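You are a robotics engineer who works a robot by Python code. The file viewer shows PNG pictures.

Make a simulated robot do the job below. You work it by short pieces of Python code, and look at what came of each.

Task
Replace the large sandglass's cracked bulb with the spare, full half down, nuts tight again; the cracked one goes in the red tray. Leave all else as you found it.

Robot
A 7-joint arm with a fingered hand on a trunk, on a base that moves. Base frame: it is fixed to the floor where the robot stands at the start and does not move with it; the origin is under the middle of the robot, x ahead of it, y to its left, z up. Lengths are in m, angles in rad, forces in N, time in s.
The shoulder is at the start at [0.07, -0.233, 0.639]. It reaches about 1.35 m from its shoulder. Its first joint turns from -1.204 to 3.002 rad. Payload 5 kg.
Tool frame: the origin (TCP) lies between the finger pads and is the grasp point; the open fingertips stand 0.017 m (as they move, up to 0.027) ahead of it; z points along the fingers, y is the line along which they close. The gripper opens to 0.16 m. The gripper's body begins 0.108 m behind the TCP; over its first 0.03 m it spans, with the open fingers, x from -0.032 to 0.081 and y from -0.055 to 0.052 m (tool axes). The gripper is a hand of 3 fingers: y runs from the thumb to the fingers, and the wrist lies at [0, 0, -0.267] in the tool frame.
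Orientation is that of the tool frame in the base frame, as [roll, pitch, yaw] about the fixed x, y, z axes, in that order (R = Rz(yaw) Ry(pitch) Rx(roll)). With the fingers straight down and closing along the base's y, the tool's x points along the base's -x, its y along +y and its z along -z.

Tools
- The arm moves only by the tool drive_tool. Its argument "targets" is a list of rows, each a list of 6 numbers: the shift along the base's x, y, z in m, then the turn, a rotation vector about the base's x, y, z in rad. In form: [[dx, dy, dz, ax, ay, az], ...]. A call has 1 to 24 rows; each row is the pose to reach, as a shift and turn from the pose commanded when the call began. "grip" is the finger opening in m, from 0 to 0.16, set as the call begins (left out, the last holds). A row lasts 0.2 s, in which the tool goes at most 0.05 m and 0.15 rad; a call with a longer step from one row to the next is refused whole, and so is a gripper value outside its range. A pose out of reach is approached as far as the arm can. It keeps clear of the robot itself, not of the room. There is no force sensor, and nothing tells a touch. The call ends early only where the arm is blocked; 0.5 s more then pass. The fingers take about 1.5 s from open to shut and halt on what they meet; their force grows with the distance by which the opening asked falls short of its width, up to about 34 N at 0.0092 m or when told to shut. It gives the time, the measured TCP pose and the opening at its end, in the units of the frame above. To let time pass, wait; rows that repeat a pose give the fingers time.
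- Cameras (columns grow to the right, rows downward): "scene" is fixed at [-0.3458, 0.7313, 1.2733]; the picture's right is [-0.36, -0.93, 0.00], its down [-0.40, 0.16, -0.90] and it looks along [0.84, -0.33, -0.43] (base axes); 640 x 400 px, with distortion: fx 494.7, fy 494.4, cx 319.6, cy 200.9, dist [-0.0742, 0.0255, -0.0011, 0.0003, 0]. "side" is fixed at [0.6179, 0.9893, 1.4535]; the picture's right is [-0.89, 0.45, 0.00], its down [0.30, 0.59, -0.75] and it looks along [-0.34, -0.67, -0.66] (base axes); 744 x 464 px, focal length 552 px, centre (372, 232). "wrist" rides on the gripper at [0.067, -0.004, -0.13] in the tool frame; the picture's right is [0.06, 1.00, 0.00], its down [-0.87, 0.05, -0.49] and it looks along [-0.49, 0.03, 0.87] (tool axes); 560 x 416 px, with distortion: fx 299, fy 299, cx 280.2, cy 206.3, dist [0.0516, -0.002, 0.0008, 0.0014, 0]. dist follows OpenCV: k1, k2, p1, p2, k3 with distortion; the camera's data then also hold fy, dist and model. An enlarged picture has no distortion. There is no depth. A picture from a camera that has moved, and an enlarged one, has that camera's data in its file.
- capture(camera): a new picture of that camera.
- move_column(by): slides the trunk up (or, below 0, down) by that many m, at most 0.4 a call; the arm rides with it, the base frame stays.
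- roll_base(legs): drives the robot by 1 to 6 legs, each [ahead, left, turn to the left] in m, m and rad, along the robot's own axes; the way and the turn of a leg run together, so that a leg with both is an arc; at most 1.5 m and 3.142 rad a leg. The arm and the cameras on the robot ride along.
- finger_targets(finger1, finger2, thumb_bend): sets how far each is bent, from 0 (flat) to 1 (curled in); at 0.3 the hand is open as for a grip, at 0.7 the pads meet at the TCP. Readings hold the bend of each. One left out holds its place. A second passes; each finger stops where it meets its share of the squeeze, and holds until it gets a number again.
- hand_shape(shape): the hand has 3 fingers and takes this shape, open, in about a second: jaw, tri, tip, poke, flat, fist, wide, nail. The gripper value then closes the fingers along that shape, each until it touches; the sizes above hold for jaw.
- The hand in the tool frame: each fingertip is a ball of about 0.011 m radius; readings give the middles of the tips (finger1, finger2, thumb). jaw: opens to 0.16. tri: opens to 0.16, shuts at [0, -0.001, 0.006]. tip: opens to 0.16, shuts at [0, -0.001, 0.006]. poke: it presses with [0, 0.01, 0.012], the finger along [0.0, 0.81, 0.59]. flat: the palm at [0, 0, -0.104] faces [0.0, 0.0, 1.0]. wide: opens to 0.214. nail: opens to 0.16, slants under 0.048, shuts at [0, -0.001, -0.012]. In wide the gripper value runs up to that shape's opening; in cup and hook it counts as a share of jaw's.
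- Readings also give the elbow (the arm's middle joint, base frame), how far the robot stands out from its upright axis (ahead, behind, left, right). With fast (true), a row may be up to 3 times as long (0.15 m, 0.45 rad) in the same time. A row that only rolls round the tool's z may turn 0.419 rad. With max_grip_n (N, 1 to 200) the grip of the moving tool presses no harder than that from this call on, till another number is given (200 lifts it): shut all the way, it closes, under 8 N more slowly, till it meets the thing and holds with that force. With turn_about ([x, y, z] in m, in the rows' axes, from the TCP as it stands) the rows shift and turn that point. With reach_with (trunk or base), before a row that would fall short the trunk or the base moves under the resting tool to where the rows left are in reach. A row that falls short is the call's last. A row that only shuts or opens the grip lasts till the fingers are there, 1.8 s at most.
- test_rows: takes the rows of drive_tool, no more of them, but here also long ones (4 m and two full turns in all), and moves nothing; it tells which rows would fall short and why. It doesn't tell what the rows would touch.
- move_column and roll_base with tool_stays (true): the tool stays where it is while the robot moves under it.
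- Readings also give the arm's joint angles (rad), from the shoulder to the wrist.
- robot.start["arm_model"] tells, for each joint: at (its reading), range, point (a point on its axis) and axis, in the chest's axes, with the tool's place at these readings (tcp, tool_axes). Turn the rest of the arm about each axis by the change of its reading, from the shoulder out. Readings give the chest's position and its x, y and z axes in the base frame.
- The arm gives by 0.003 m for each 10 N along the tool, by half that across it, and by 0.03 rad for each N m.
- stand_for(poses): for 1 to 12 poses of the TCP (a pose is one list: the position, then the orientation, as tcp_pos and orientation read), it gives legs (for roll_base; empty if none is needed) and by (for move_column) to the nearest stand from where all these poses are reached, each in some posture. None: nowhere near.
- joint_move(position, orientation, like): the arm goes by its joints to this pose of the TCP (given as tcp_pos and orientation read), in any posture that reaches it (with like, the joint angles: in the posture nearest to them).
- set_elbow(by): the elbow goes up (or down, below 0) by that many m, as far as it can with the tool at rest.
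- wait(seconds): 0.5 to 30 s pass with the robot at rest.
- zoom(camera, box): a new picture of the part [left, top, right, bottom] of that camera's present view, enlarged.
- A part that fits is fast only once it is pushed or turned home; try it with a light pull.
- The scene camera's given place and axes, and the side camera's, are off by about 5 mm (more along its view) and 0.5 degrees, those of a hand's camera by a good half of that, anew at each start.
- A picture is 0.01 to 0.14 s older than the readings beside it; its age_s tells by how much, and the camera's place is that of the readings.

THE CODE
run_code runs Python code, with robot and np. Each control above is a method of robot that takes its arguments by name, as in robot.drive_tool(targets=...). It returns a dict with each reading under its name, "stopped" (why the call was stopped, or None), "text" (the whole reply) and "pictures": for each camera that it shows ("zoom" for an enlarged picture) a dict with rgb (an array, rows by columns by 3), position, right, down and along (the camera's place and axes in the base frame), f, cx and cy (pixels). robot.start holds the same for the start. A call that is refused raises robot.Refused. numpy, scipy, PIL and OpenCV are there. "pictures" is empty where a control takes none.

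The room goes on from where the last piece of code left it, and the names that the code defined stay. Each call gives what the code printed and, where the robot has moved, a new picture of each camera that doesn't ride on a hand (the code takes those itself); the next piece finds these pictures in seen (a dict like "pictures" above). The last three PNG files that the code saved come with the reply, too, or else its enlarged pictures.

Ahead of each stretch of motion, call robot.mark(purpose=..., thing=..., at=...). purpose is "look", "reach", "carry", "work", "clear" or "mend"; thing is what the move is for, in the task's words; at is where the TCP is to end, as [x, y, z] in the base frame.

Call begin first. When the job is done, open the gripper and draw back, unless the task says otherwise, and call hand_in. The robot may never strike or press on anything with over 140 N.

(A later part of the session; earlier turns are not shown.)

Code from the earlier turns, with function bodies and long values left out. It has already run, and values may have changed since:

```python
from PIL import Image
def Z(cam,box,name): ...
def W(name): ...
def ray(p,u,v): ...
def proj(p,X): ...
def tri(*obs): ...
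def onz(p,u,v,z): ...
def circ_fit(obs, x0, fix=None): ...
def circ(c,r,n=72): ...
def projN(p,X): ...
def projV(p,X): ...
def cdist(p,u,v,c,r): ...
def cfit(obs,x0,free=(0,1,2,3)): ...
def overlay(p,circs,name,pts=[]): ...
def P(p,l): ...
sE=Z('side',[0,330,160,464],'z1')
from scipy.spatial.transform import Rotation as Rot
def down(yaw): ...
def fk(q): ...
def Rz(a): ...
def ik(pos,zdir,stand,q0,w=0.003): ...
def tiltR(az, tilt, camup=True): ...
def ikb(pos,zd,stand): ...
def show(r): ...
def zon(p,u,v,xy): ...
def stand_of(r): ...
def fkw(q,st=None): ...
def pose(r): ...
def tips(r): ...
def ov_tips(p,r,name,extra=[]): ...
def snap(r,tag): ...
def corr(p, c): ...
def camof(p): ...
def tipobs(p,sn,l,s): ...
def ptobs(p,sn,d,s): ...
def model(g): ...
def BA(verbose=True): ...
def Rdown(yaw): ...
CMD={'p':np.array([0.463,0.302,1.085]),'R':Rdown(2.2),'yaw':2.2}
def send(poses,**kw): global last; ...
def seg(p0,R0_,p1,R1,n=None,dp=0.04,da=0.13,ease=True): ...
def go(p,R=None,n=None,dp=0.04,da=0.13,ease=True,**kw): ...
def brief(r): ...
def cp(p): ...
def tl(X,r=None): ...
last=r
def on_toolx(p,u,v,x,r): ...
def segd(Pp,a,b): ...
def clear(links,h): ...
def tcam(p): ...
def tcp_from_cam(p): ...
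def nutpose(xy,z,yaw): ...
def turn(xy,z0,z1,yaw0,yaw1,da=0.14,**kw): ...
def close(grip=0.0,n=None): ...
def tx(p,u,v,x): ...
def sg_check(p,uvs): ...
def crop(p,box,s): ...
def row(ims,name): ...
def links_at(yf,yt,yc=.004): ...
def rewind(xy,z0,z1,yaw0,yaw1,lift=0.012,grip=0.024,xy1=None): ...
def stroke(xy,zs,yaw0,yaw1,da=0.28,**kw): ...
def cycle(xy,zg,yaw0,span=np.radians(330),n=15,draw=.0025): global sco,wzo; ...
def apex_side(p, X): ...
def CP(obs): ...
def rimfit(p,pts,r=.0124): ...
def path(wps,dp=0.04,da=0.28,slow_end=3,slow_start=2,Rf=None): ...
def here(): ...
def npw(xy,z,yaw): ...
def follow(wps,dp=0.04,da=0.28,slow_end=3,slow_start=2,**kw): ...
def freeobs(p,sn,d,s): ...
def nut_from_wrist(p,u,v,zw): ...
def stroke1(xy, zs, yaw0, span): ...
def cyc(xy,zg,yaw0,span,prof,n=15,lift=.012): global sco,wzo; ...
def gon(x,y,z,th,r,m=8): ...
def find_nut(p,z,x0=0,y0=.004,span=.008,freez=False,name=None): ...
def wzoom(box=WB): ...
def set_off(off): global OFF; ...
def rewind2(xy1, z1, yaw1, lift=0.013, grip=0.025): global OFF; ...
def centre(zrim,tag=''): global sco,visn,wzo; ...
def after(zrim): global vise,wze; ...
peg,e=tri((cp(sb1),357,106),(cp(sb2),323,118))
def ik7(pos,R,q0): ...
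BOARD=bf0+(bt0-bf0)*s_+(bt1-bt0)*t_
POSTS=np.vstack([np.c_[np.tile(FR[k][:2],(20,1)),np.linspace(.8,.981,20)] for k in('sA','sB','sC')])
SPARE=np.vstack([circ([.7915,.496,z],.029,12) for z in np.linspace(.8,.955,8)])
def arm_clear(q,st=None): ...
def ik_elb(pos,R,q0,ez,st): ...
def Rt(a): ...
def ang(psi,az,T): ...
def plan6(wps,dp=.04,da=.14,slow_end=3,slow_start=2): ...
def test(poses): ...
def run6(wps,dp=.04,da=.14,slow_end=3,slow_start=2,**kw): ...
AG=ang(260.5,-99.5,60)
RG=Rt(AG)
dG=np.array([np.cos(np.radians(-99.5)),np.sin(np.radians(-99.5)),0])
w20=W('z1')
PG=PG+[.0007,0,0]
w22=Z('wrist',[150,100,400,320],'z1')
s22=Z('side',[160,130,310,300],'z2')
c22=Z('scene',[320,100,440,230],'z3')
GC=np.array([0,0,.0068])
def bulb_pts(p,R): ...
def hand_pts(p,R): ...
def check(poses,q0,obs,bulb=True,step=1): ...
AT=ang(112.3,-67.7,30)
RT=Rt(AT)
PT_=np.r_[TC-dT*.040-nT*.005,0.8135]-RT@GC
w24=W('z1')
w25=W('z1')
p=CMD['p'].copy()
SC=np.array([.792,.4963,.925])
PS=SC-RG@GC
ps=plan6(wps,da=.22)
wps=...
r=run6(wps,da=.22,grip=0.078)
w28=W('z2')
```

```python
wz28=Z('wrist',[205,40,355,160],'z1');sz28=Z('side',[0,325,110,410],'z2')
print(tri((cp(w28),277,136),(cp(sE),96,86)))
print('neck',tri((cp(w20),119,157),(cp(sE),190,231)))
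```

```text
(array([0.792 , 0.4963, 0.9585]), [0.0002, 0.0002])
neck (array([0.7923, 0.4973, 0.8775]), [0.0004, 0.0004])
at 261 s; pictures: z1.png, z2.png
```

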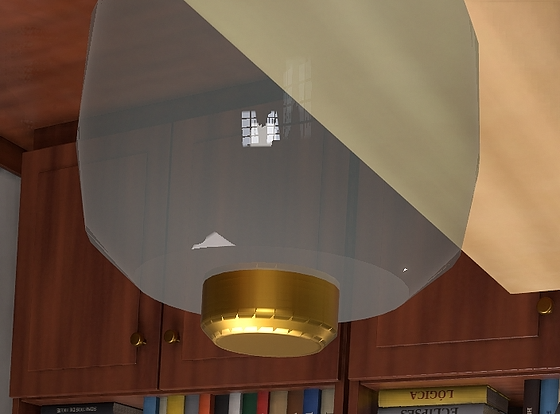

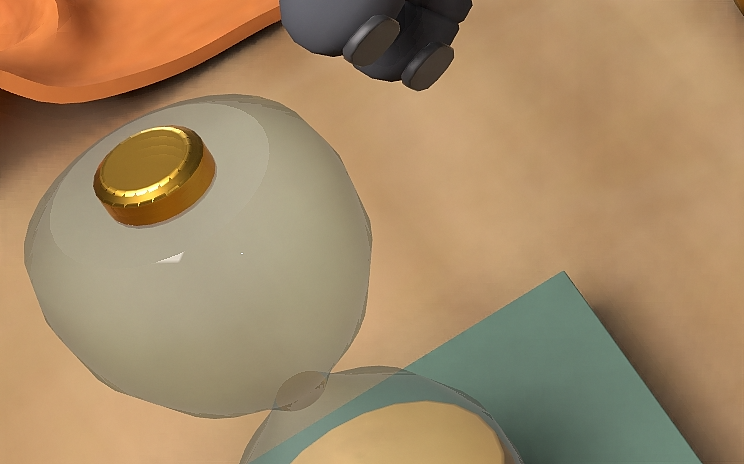

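```python
X,e=tri((cp(wz28),268,345),(cp(sz28),147,159));print(X,e)
SC=np.array([X[0]+.0005,X[1]-.0002,X[2]-.0338]);PS=SC-RG@GC
r=go(PS,RG,n=6,grip=0.072);brief(r)
wa=wzoom([150,100,400,320])
r=close(0.0,14);brief(r);r29=r
w29=Z('wrist',[150,100,400,320],'z1');s29=Z('side',[0,320,180,464],'z2');print(tcp_from_cam(w29)[0])
row([Image.fromarray(wa['rgb']),Image.fromarray(w29['rgb']),Image.fromarray(w22['rgb'])],'z1')
```

```text
[0.7921 0.4969 0.9606] [0.0003, 0.0003]
t 262.5 tcp [0.7922, 0.4915, 0.9289] cmd [0.7917 0.4909 0.9302] ori [3.139, 1.048, -1.744] w 0.0713 tips [[0.0152, 0.0469, 0.0059], [-0.0148, 0.0457, 0.0056], [0.0, -0.0483, 0.0045]] q [2.033, 0.759, -2.159, 1.684, -0.187, 0.244, 0.202] 
t 263.8 tcp [0.7918, 0.4916, 0.929] cmd [0.7917 0.4909 0.9302] ori [3.139, 1.048, -1.746] w 0.0497 tips [[0.015, 0.0349, 0.0072], [-0.0151, 0.0378, 0.0075], [-0.0001, -0.0374, 0.005]] q [2.033, 0.759, -2.159, 1.684, -0.187, 0.244, 0.204] 
[0.7913 0.4896 0.9296]
at 264 s; pictures: scene, side, z2.png, z1.png
```

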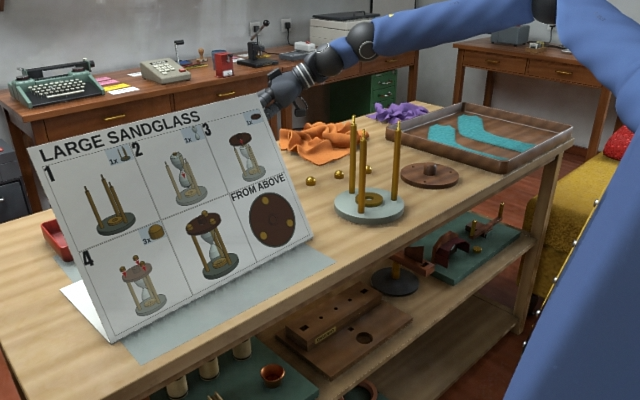

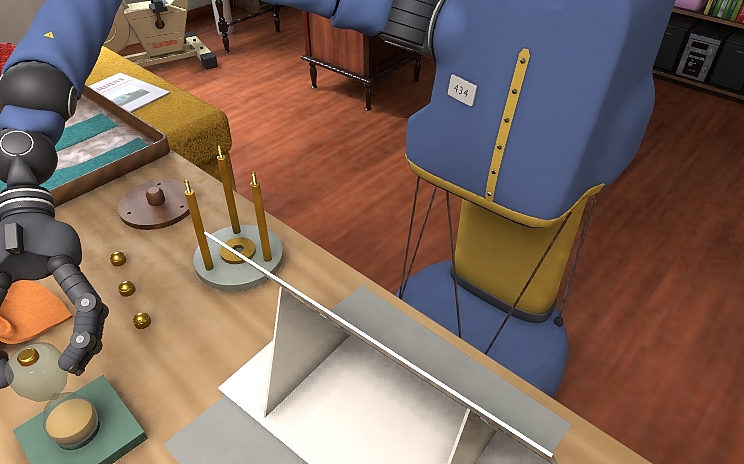

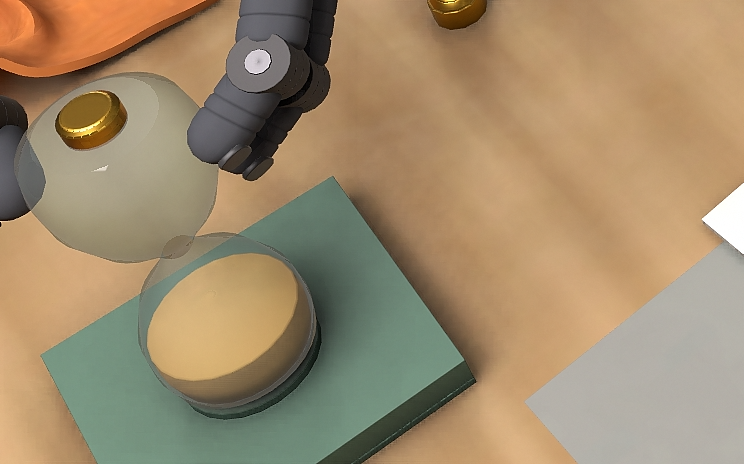

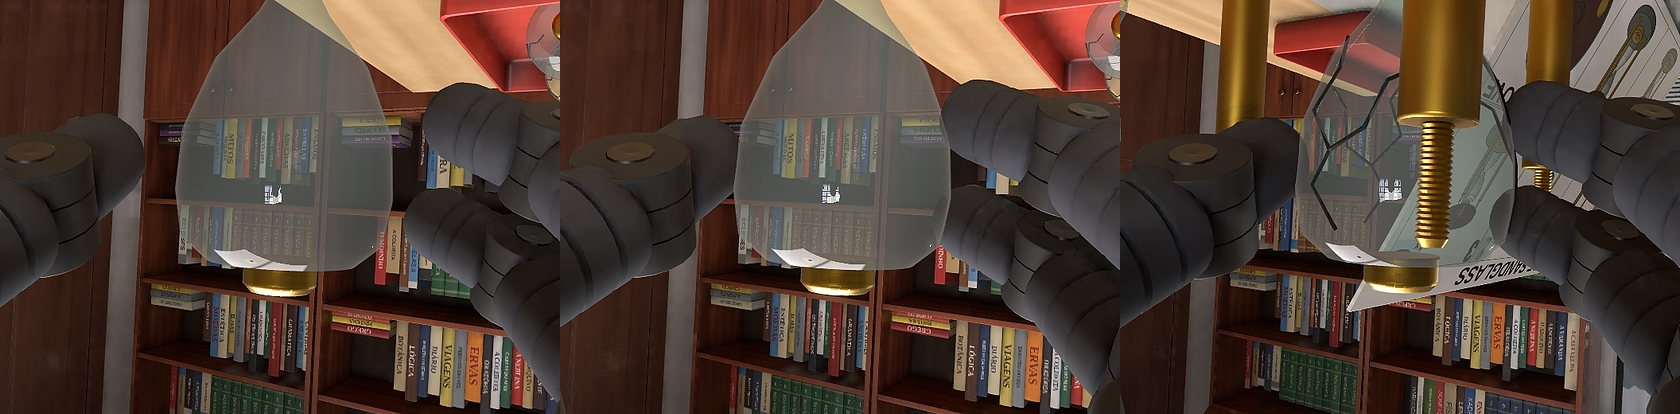

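```python
robot.mark(purpose='carry',thing='spare bulb',at=list(PG))
p=CMD['p'].copy()
r=send([(p+[0,0,d],RG) for d in (.002,.005,.010,.017,.026,.036)]);brief(r)
s30=Z('side',[0,300,180,464],'z2');w30=Z('wrist',[150,100,400,320],'z1')
```

```text
t 265.4 tcp [0.7924, 0.4909, 0.9661] cmd [0.7917 0.4909 0.9662] ori [3.139, 1.048, -1.746] w 0.0489 tips [[0.015, 0.0335, 0.0061], [-0.0143, 0.0362, 0.0052], [-0.0011, -0.0354, 0.0051]] q [2.066, 0.761, -2.133, 1.679, -0.229, 0.271, 0.223]
at 265 s; pictures: scene, side, z2.png, z1.png
```

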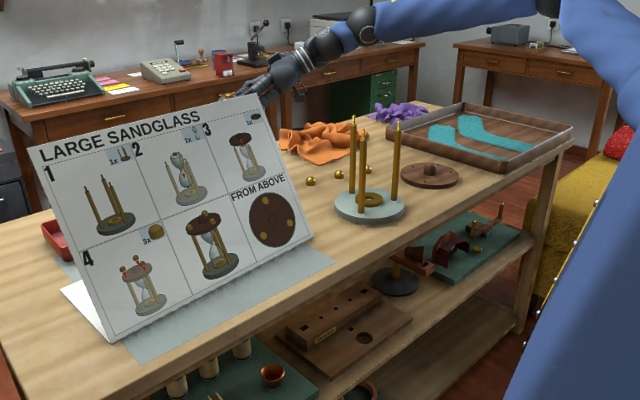

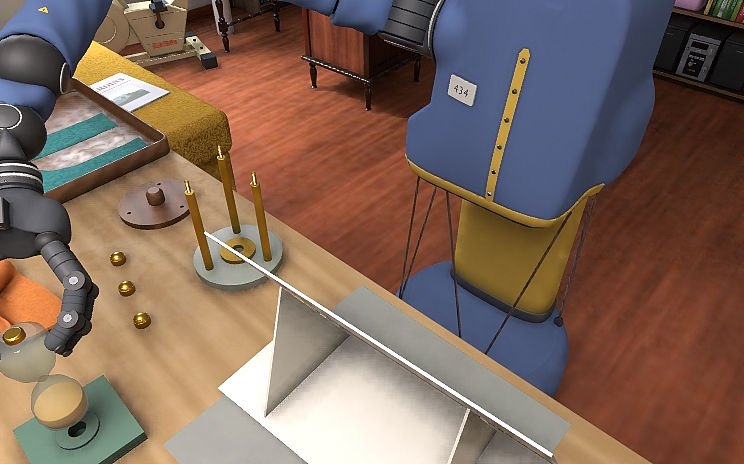

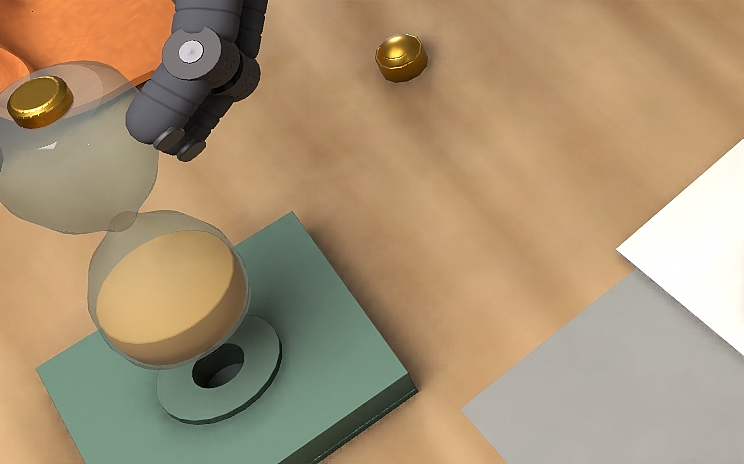

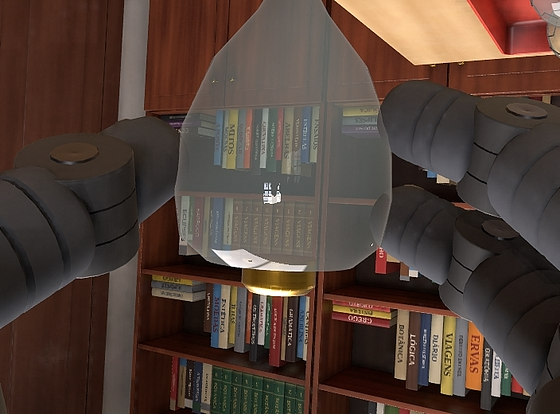

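```python
seatS=Z('side',[205,225,275,275],'z1');seatC=Z('scene',[335,175,410,222],'z2')
p=CMD['p'].copy()
wps=[[p[0]-.02,p[1]-.02,1.04,*AG],[.66,.36,1.135,*AG],[PG[0]+.025,PG[1]+.015,1.15,*AG],[PG[0],PG[1],1.115,*AG],[PG[0],PG[1],PG[2]+.03,*AG]]
ps=plan6(wps,dp=.035);print(len(ps));check(ps,last['joint angles'],(BOARD,POSTS),step=1)
```

```text
21
0 [0.79   0.4892 0.977 ] [ 2.07  0.76 -2.13  1.68 -0.23  0.28  0.23] arm [0.171, 0.169, 0.076] hand [0.121, 0.174] bulb [0.195, 0.279]
1 [0.7857 0.4849 0.9982] [ 2.1   0.77 -2.12  1.68 -0.25  0.29  0.24] arm [0.17, 0.175, 0.095] hand [0.114, 0.175] bulb [0.184, 0.273]
2 [0.7766 0.4758 1.0287] [ 2.14  0.78 -2.12  1.7  -0.28  0.31  0.26] arm [0.172, 0.183, 0.126] hand [0.106, 0.177] bulb [0.17, 0.26]
3 [0.763  0.462  1.0554] [ 2.19  0.81 -2.11  1.73 -0.31  0.32  0.28] arm [0.177, 0.185, 0.157] hand [0.103, 0.171] bulb [0.157, 0.24]
4 [0.7462 0.4442 1.0777] [ 2.23  0.84 -2.11  1.78 -0.34  0.33  0.29] arm [0.185, 0.183, 0.188] hand [0.106, 0.165] bulb [0.145, 0.216]
5 [0.7275 0.4246 1.0967] [ 2.28  0.88 -2.1   1.82 -0.37  0.34  0.31] arm [0.196, 0.182, 0.219] hand [0.103, 0.16] bulb [0.137, 0.189]
6 [0.7072 0.4039 1.1127] [ 2.32  0.92 -2.1   1.87 -0.41  0.34  0.32] arm [0.209, 0.181, 0.249] hand [0.105, 0.158] bulb [0.124, 0.163]
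7 [0.6854 0.3826 1.1257] [ 2.36  0.97 -2.1   1.92 -0.44  0.35  0.33] arm [0.224, 0.182, 0.278] hand [0.113, 0.157] bulb [0.116, 0.135]
8 [0.6617 0.3614 1.1346] [ 2.4   1.01 -2.09  1.98 -0.47  0.35  0.34] arm [0.239, 0.183, 0.306] hand [0.124, 0.154] bulb [0.115, 0.108]
9 [0.636  0.3412 1.1399] [ 2.44  1.06 -2.09  2.03 -0.5   0.35  0.35] arm [0.254, 0.185, 0.332] hand [0.138, 0.144] bulb [0.12, 0.081]
10 [0.6093 0.322  1.1441] [ 2.48  1.11 -2.08  2.09 -0.54  0.35  0.37] arm [0.27, 0.19, 0.358] hand [0.156, 0.14] bulb [0.129, 0.058]
11 [0.5821 0.3035 1.1474] [ 2.52  1.15 -2.08  2.15 -0.57  0.35  0.39] arm [0.288, 0.19, 0.385] hand [0.176, 0.141] bulb [0.143, 0.038]
12 [0.5544 0.2854 1.1496] [ 2.56  1.2  -2.07  2.21 -0.61  0.35  0.41] arm [0.307, 0.189, 0.412] hand [0.199, 0.144] bulb [0.16, 0.032]
13 [0.5279 0.2688 1.1435] [ 2.59  1.25 -2.06  2.27 -0.64  0.35  0.43] arm [0.323, 0.184, 0.434] hand [0.219, 0.136] bulb [0.176, 0.041]
14 [0.5139 0.2606 1.1154] [ 2.58  1.29 -2.07  2.32 -0.64  0.31  0.41] arm [0.321, 0.159, 0.433] hand [0.22, 0.11] bulb [0.177, 0.034]
15 [0.5139 0.2606 1.0823] [ 2.55  1.31 -2.1   2.35 -0.62  0.27  0.38] arm [0.31, 0.127, 0.419] hand [0.208, 0.078] bulb [0.169, 0.025]
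16 [0.5139 0.2606 1.0492] [ 2.51  1.33 -2.13  2.38 -0.6   0.22  0.33] arm [0.3, 0.097, 0.406] hand [0.196, 0.048] bulb [0.162, 0.025]
17 [0.5139 0.2606 1.0161] [ 2.47  1.35 -2.16  2.39 -0.57  0.18  0.29] arm [0.29, 0.068, 0.396] hand [0.184, 0.021] bulb [0.155, 0.025]
18 [0.5139 0.2606 0.9912] [ 2.43  1.35 -2.18  2.41 -0.54  0.14  0.25] arm [0.283, 0.047, 0.389] hand [0.176, 0.009] bulb [0.151, 0.025]
19 [0.5139 0.2606 0.9747] [ 2.41  1.36 -2.2   2.41 -0.53  0.12  0.22] arm [0.278, 0.035, 0.386] hand [0.171, 0.008] bulb [0.149, 0.025]
20 [0.5139 0.2606 0.9664] [ 2.4   1.36 -2.21  2.41 -0.52  0.11  0.21] arm [0.276, 0.03, 0.384] hand [0.168, 0.008] bulb [0.148, 0.025]
at 265 s; pictures: z1.png, z2.png
```

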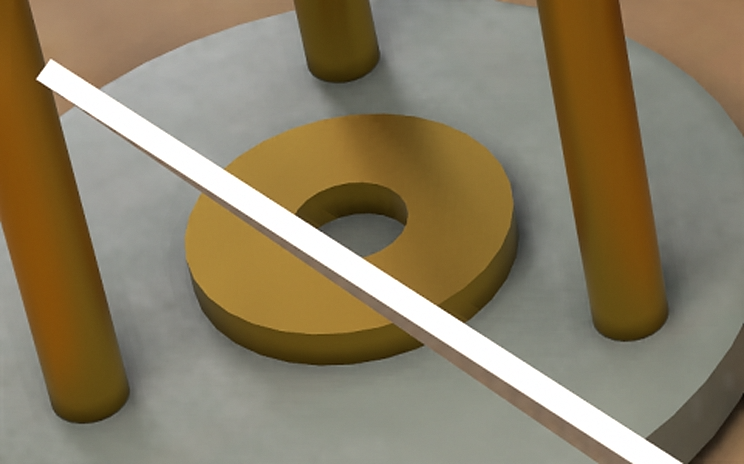

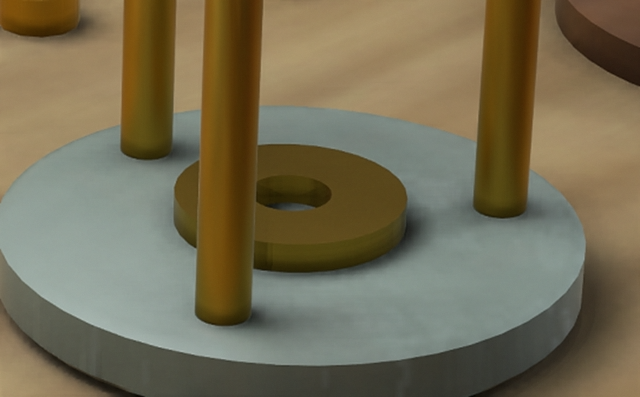

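```python
r=run6(wps,dp=.032,slow_end=3);brief(r);r31=r
w31=Z('wrist',[150,100,400,320],'z1');s31=Z('side',[160,130,310,300],'z2');c31=Z('scene',[320,100,440,230],'z3');print(tcp_from_cam(w31)[0])
row([crop(s22,(230,40,520,400),2),crop(s31,(230,40,520,400),2)],'z2');row([crop(c22,(200,20,410,360),3),crop(c31,(200,20,410,360),3)],'z3');row([Image.fromarray(w22['rgb']),Image.fromarray(w31['rgb'])],'z1')
```

```text
t 270.2 tcp [0.5141, 0.2611, 0.9678] cmd [0.5139 0.2606 0.9664] ori [3.138, 1.046, -1.739] w 0.0486 tips [[0.015, 0.0335, 0.0061], [-0.0143, 0.0362, 0.0052], [-0.0011, -0.0354, 0.0051]] q [2.332, 1.365, -2.124, 2.412, -0.543, 0.113, 0.209] 
[0.5147 0.2605 0.9664]
at 270 s; pictures: scene, side, z2.png, z3.png, z1.png
```

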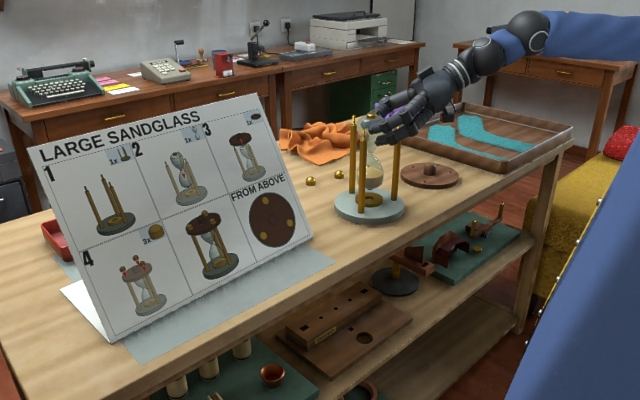

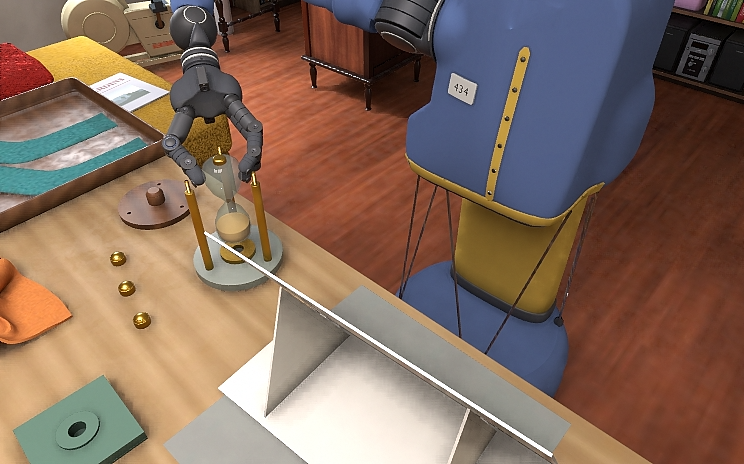

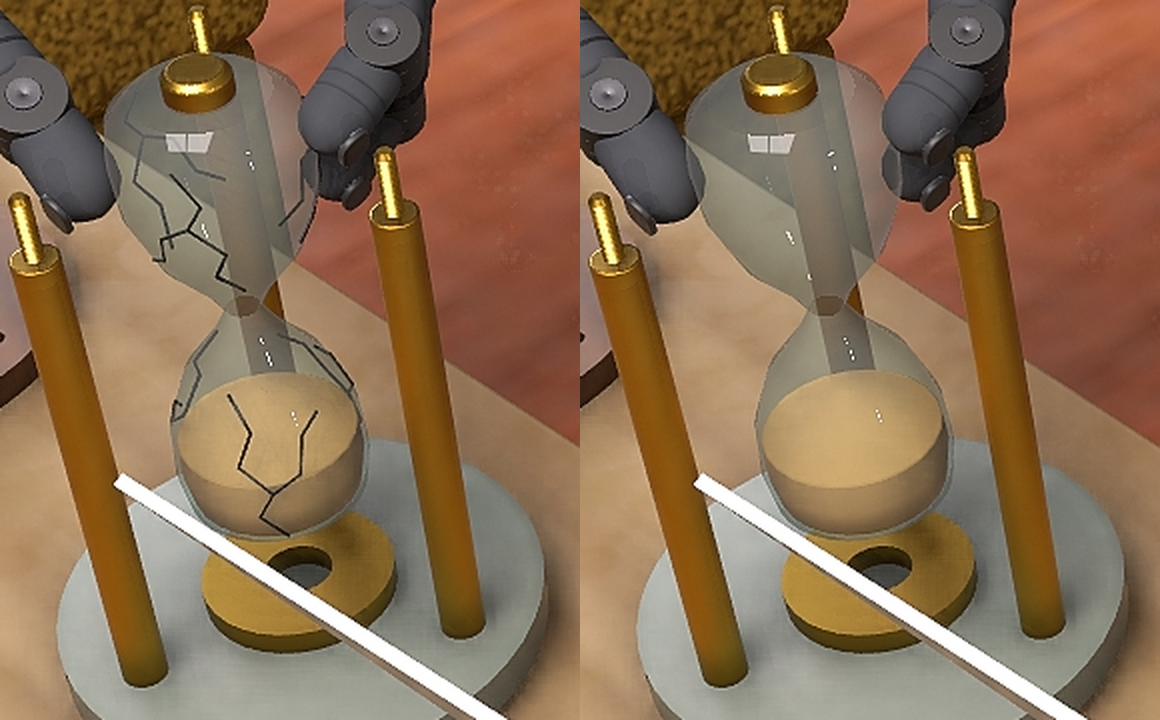

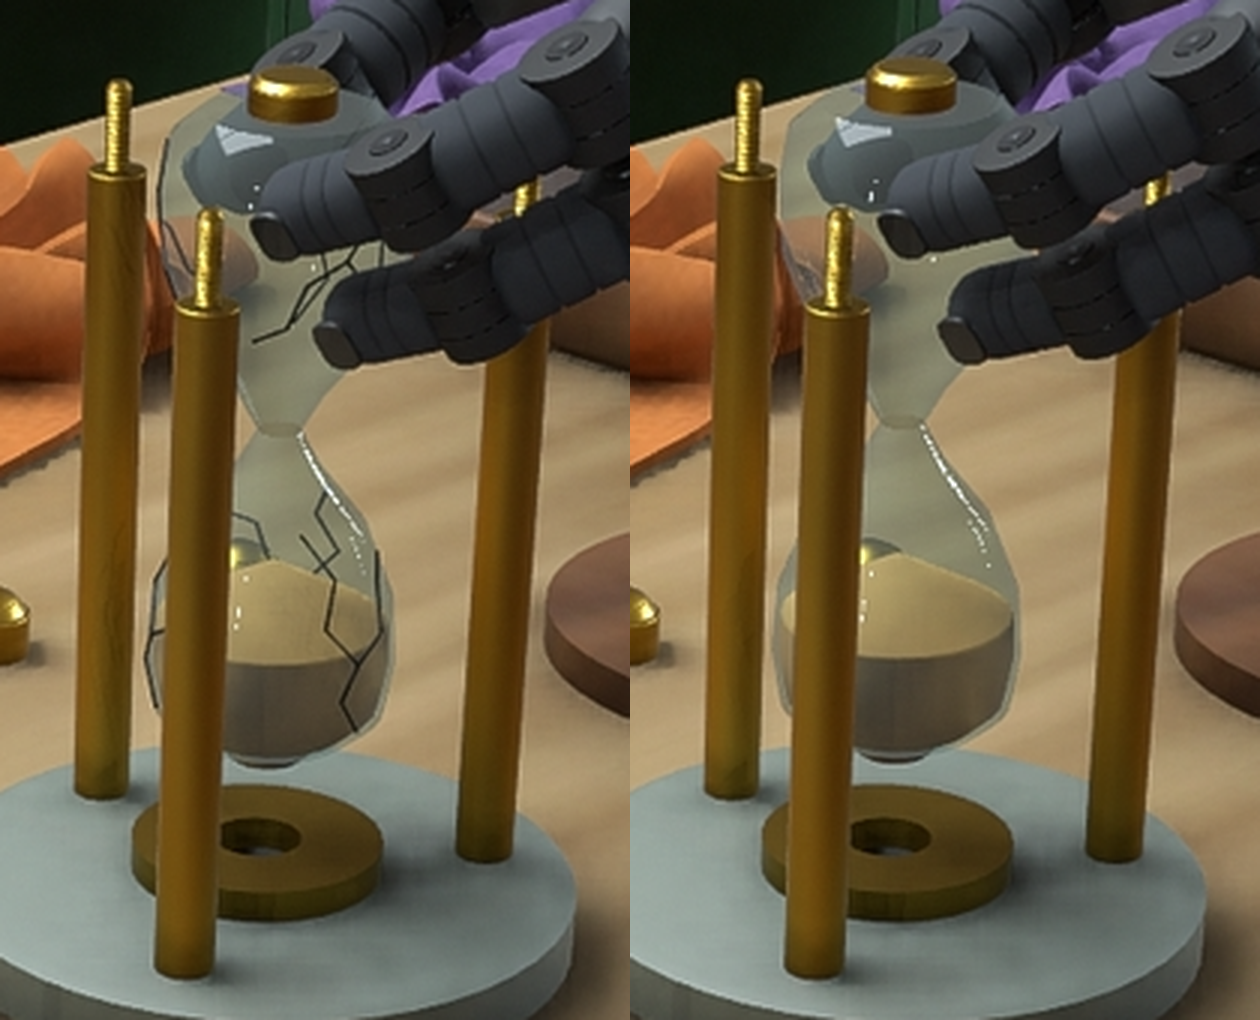

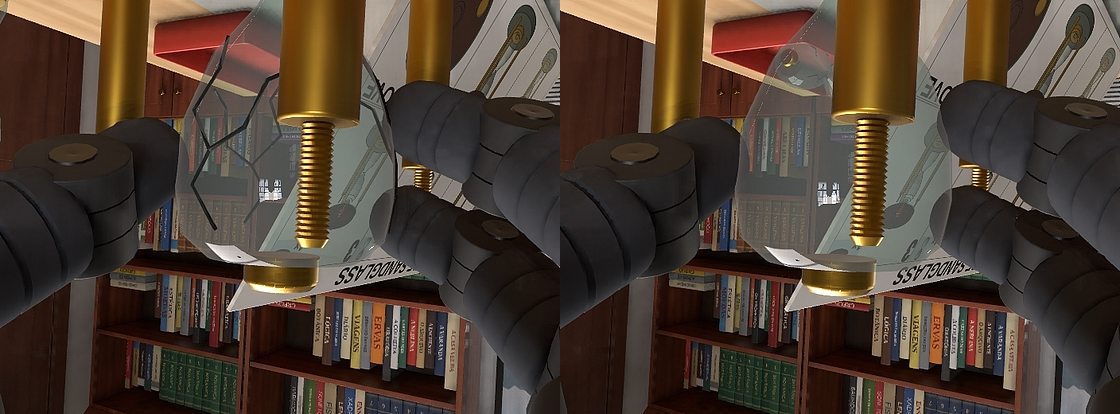

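```python
s32=Z('side',[178,183,302,278],'z1');c32=Z('scene',[320,145,427,212],'z2');s33=Z('side',[165,140,289,217],'z3');c33=robot.zoom(camera='scene',box=[320,103,427,170])['pictures']['zoom']
row([Image.fromarray(s33['rgb']),Image.fromarray(c33['rgb'])],'z3')
seatfit=cfit(P(cp(seatS),[(185,243),(200,190),(290,128),(380,114),(470,135),(512,200),(490,262),(310,334),(230,317)])+P(cp(seatC),[(174,195),(185,168),(290,144),(370,158),(407,195),(380,227),(290,243)]),[.514,.266,.8086,.03]);print(seatfit)
holefit=cfit(P(cp(seatS),[(300,208),(325,189),(360,182),(395,192),(407,212),(398,238),(370,256)])+P(cp(seatC),[(265,180),(292,175),(320,181),(332,193),(320,206),(292,211),(265,206)]),[.514,.266,.8086,.0105]);print(holefit)
```

```text
(array([0.5145, 0.2647, 0.8083, 0.0302]), array([-2.9,  1.2,  0.3, -1. ,  0.9, -0.4,  0.3, -0.4,  2.1,  0.3, -0.7,
       -1.4,  1. ,  0. , -1.1,  0. ]))
(array([0.5142, 0.2646, 0.808 , 0.0107]), array([-0.6,  0.6,  0.5,  0. , -0.8,  0.4,  0.6, -1.7,  0.3,  0.5, -0. ,
       -0.7,  0.1,  0. ]))
at 270 s; pictures: z1.png, z2.png, z3.png
```

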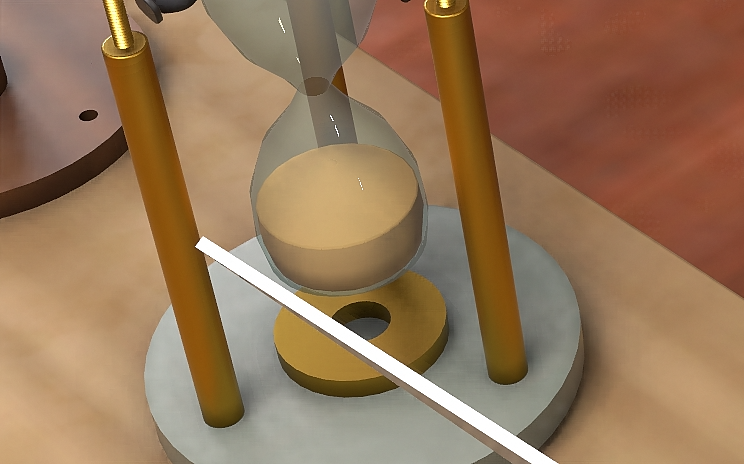

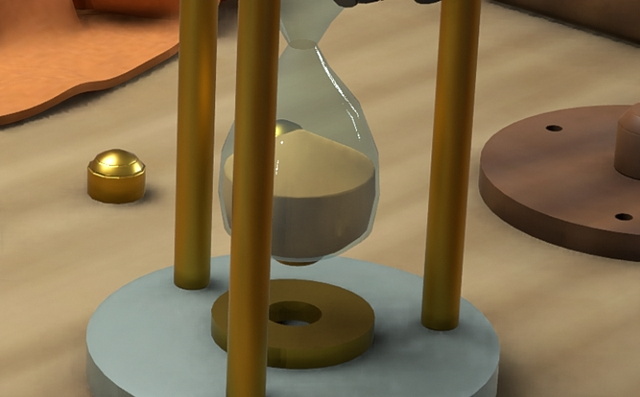

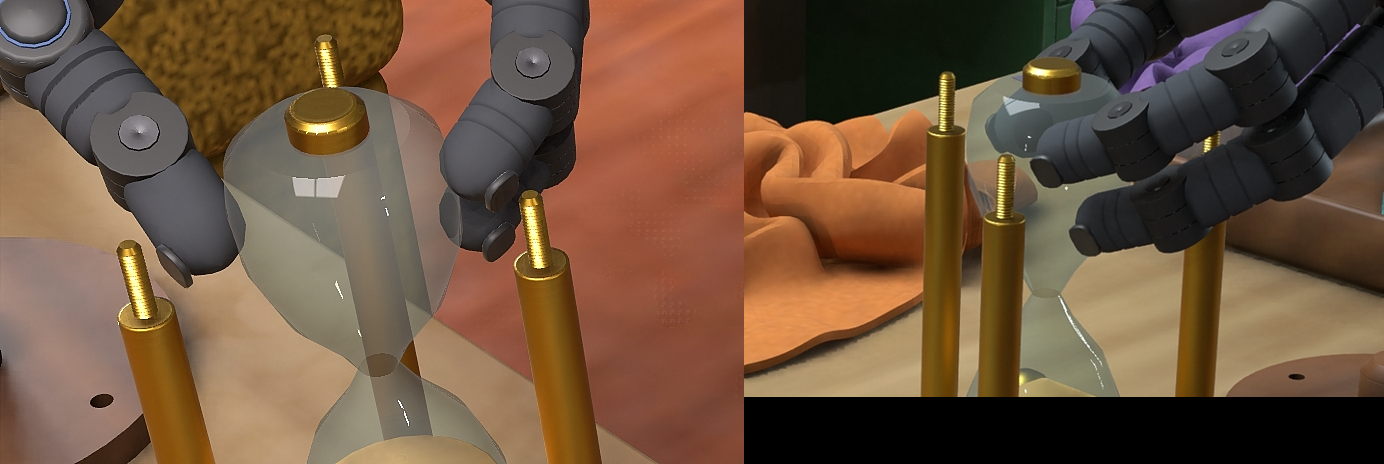

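```python
top,e1=tri((cp(s33),325,106),(cp(c33),1052-744,63));nk,e2=tri((cp(s33),380,365),(cp(c33),1046-744,293));nk2,e3=tri((cp(s32),316,86),(cp(c32),302,44))
sand=cfit(P(cp(s32),[(257,212),(268,179),(300,153),(345,143),(390,152),(416,180),(408,212),(370,239),(320,249),(280,241)])+P(cp(c32),[(224,170),(375,170),(360,188),(330,196),(290,197)]),[.514,.266,.865,.026])
print(top,e1,nk,e2,nk2,e3,sand)
Pts=np.array([top,nk,nk2,sand[0][:3]]);A_=np.c_[Pts[:,2],np.ones(4)];co=np.linalg.lstsq(A_,Pts[:,:2],rcond=None)[0];print('slope',co[0],'bottom',np.array([top[2]-.166,1])@co,top[2]-.166)
print('peg bottom in scene',zon(cp(c32),295,259,np.array([top[2]-.166,1])@co))
print('studs',[tri((cp(s33),*a),(cp(c33),b[0]-744,b[1]))[0] for a,b in (((530,194),(1005,156)),((127,245),(947,73)))])
```

```text
[0.5127 0.2685 0.9977] [0.0004, 0.0004] [0.5126 0.2666 0.9143] [0.0001, 0.0001] [0.5123 0.267  0.9145] [0.0001, 0.0001] (array([0.5131, 0.2655, 0.8667, 0.0271]), array([-1.8, -1.6,  2. ,  1.8, -0.1, -1. , -0.2,  0. ,  0.6,  0.8,  0.4,
        0.2,  0.1, -0.1, -0.1]))
slope [-0.0018  0.0226] bottom [0.5129 0.2648] 0.8316731792257019
peg bottom in scene (array([0.5132, 0.2654, 0.8305]), np.float64(0.0006180359512493147))
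studs [array([0.4736, 0.3048, 0.981 ]), array([0.568 , 0.2813, 0.981 ])]
at 270 s; pictures: none, as the robot has not moved
```

```python
foot=np.array([.513,.265,.8315]);Rc_=Rot.from_rotvec([.016,0,0]).as_matrix()
RB=Rc_@RG;pB=foot+Rc_@(CMD['p']-foot)+[.0012,-.0002,0]
r=go(pB+[0,0,-.021],RB,n=5);brief(r)
s32=Z('side',[178,183,302,278],'z1');c32=Z('scene',[320,145,427,212],'z2');s33=robot.zoom(camera='side',box=[165,140,289,217])['pictures']['zoom'];c33=robot.zoom(camera='scene',box=[320,103,427,170])['pictures']['zoom']
row([Image.fromarray(s33['rgb']),Image.fromarray(c33['rgb'])],'z3')
```

```text
t 271.7 tcp [0.5146, 0.2585, 0.9445] cmd [0.5151 0.2582 0.9453] ori [3.14, 1.061, -1.735] w 0.0486 tips [[0.015, 0.0335, 0.0061], [-0.0143, 0.0362, 0.0052], [-0.0011, -0.0354, 0.0051]] q [2.285, 1.386, -2.138, 2.417, -0.506, 0.087, 0.155]
at 272 s; pictures: scene, side, z1.png, z2.png, z3.png
```

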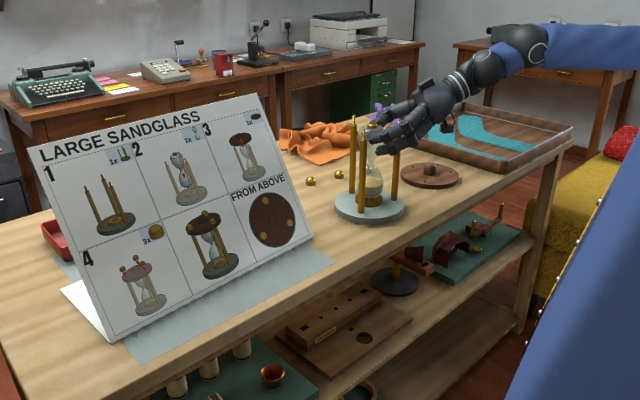

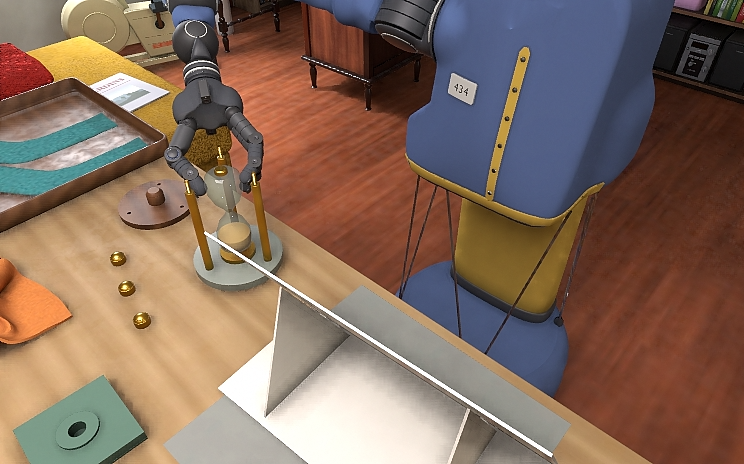

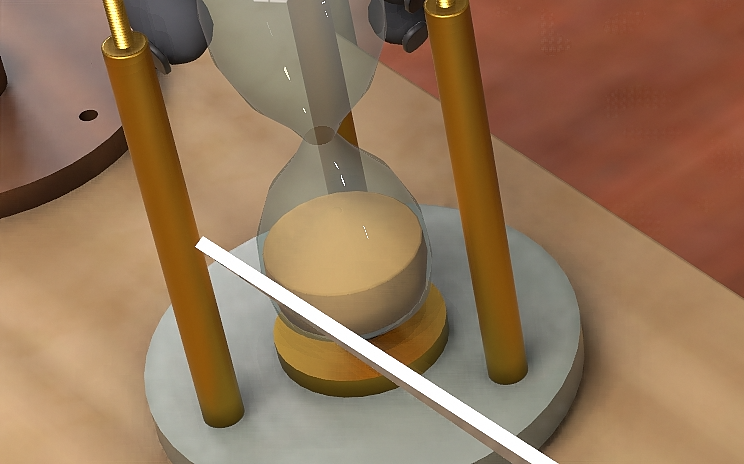

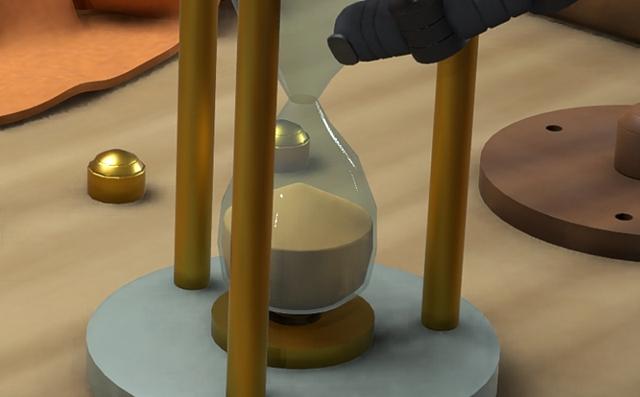

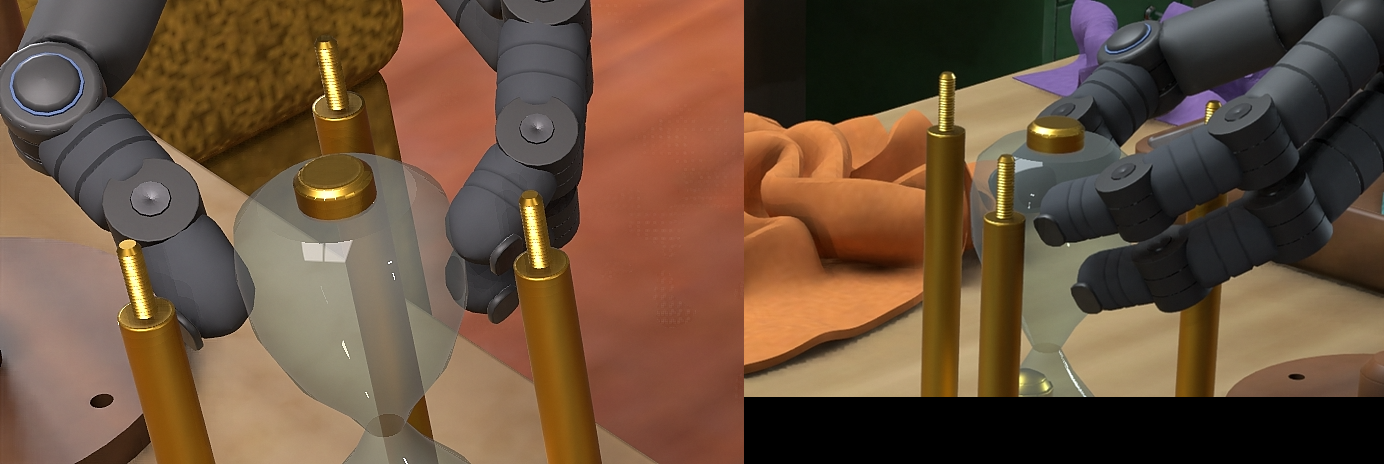

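```python
top,e1=tri((cp(s33),333,172),(cp(c33),1056-744,121));nk2,e3=tri((cp(s32),319,135),(cp(c32),303,99))
sand=cfit(P(cp(s32),[(263,258),(272,228),(305,200),(350,191),(395,200),(421,228),(413,259),(375,286),(325,296),(285,287)])+P(cp(c32),[(222,223),(372,223),(358,241),(328,249),(288,250)]),[.514,.266,.845,.027])
Pts=np.array([top,nk2,sand[0][:3]]);A_=np.c_[Pts[:,2],np.ones(3)];co=np.linalg.lstsq(A_,Pts[:,:2],rcond=None)[0];bt_=np.array([top[2]-.166,1])@co;print(Pts,'slope',co[0],'bottom',bt_,top[2]-.166)
d=np.array([.5143,.2647])-bt_;print(d)
if np.linalg.norm(d)<.002:
    p=CMD['p'].copy();dzz=.8005-(top[2]-.166)-.0008
    r=send([(p+[d[0],d[1],z],RB) for z in (-.001,-.003,-.0055,-.008,dzz)]);brief(r)
    s32=Z('side',[178,183,302,278],'z1');c32=Z('scene',[320,145,427,212],'z2');s33=robot.zoom(camera='side',box=[165,140,289,217])['pictures']['zoom'];c33=robot.zoom(camera='scene',box=[320,103,427,170])['pictures']['zoom']
    row([Image.fromarray(s33['rgb']),Image.fromarray(c33['rgb'])],'z3')
```

```text
[[0.5138 0.2654 0.9764]
 [0.5144 0.2645 0.8927]
 [0.5145 0.2647 0.8454]] slope [-0.0054  0.0065] bottom [0.5147 0.2642] 0.8104133638231251
[-0.0004  0.0005]
t 273.1 tcp [0.5144, 0.2578, 0.9358] cmd [0.5147 0.2587 0.9346] ori [3.139, 1.063, -1.736] w 0.0486 tips [[0.015, 0.0335, 0.0061], [-0.0143, 0.0362, 0.0052], [-0.0011, -0.0354, 0.0051]] q [2.264, 1.391, -2.142, 2.419, -0.494, 0.077, 0.136]
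at 273 s; pictures: scene, side, z1.png, z2.png, z3.png
```

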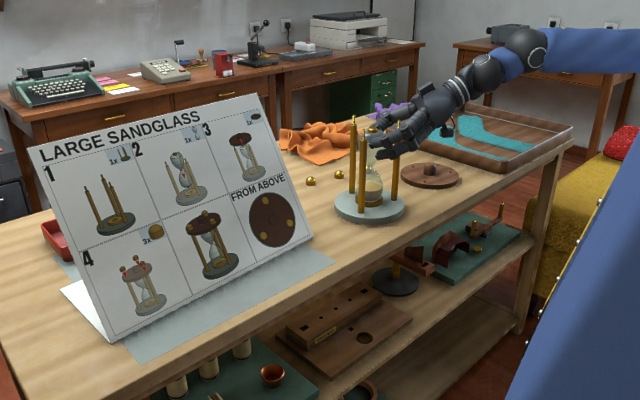

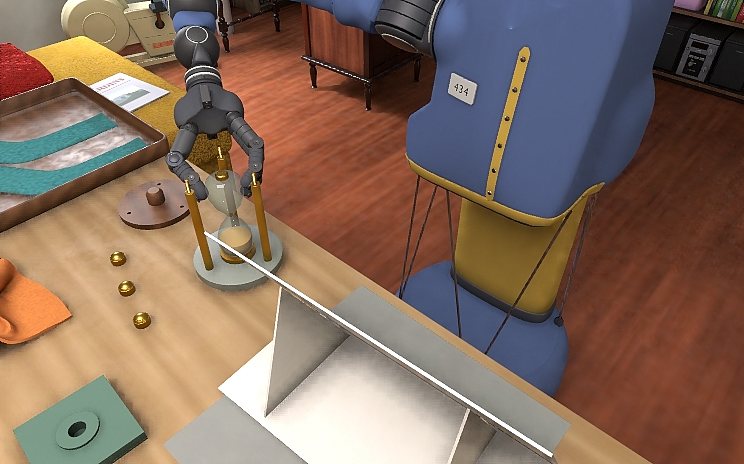

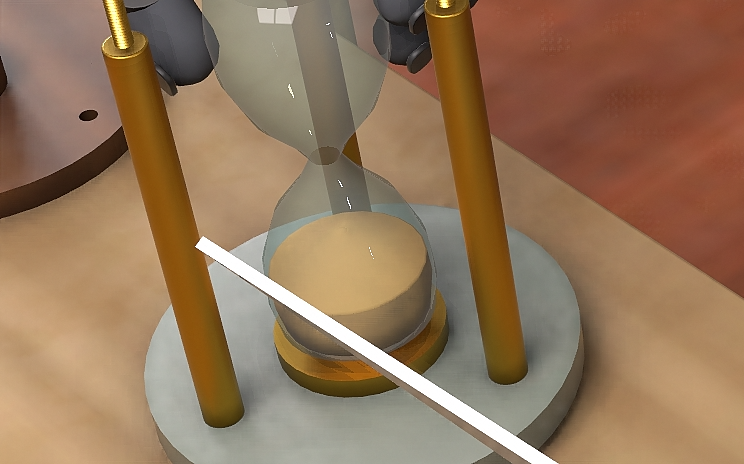

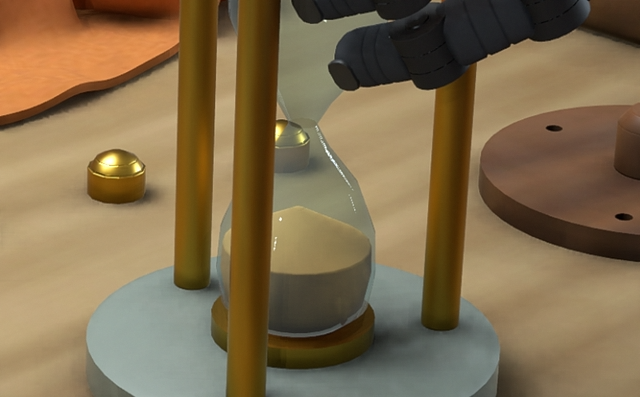

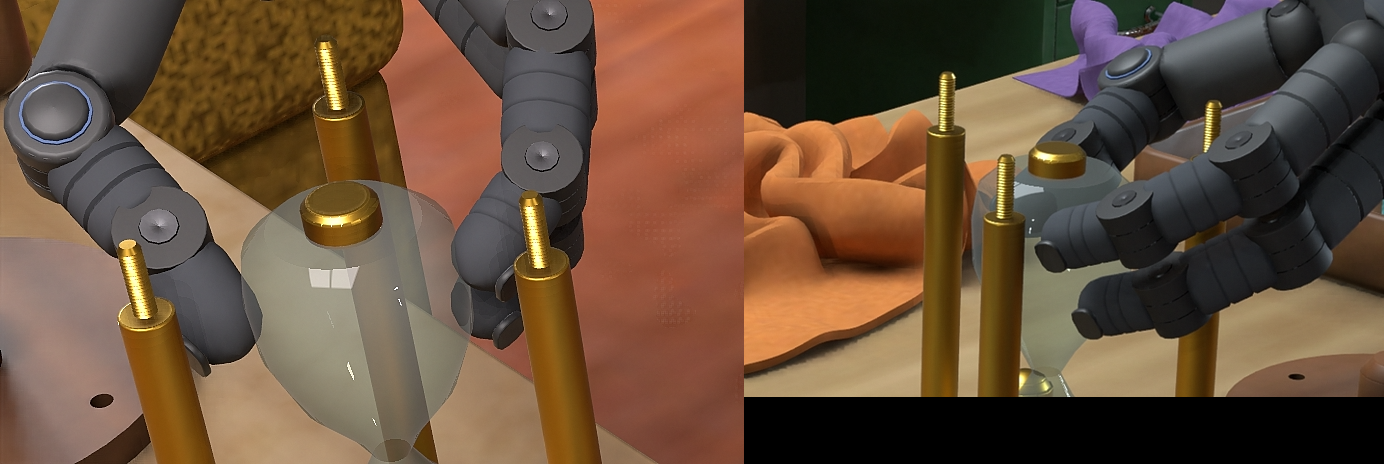

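```python
print('top',tri((cp(s33),340,199),(cp(c33),1058-744,147)),'old',peg)
sp=Z('side',[100,165,224,242],'z1');cpl=Z('scene',[378,140,485,207],'z2')
```

```text
top (array([0.5134, 0.2644, 0.9672]), [0.0004, 0.0004]) old [0.5136 0.2662 0.9668]
at 273 s; pictures: z1.png, z2.png
```

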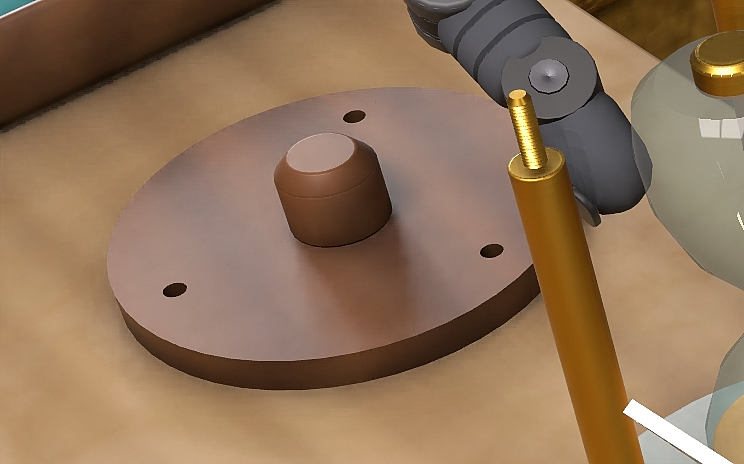

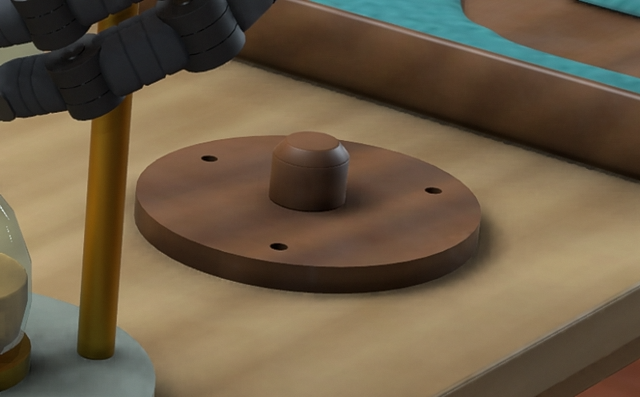

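```python
Kp,e=tri((cp(sp),320,153),(cp(cpl),312,140));print('knob',Kp,e,[tri((cp(sp),*a),(cp(cpl),*b))[0] for a,b in (((492,250),(279,246)),((175,289),(209,158)),((354,117),(433,190)))])
robot.mark(purpose='clear',thing='spare bulb',at=list(PG+dG*.11))
r=close(0.070);brief(r)
s34=robot.zoom(camera='side',box=[165,140,289,217])['pictures']['zoom'];c34=robot.zoom(camera='scene',box=[320,103,427,170])['pictures']['zoom']
row([Image.fromarray(s34['rgb']),Image.fromarray(c34['rgb'])],'z3')
```

```text
knob [0.6139 0.0431 0.8187] [0.0003, 0.0003] [array([0.5736, 0.0824, 0.7926]), array([0.6677, 0.0582, 0.7929]), array([ 0.5998, -0.0114,  0.7926])]
t 274.4 tcp [0.5145, 0.2576, 0.9343] cmd [0.5147 0.2587 0.9346] ori [3.14, 1.061, -1.737] w 0.0688 tips [[0.0154, 0.0447, 0.006], [-0.0151, 0.0444, 0.0053], [-0.0008, -0.0458, 0.0051]] q [2.264, 1.391, -2.142, 2.419, -0.496, 0.077, 0.136]
at 274 s; pictures: scene, side, z3.png
```

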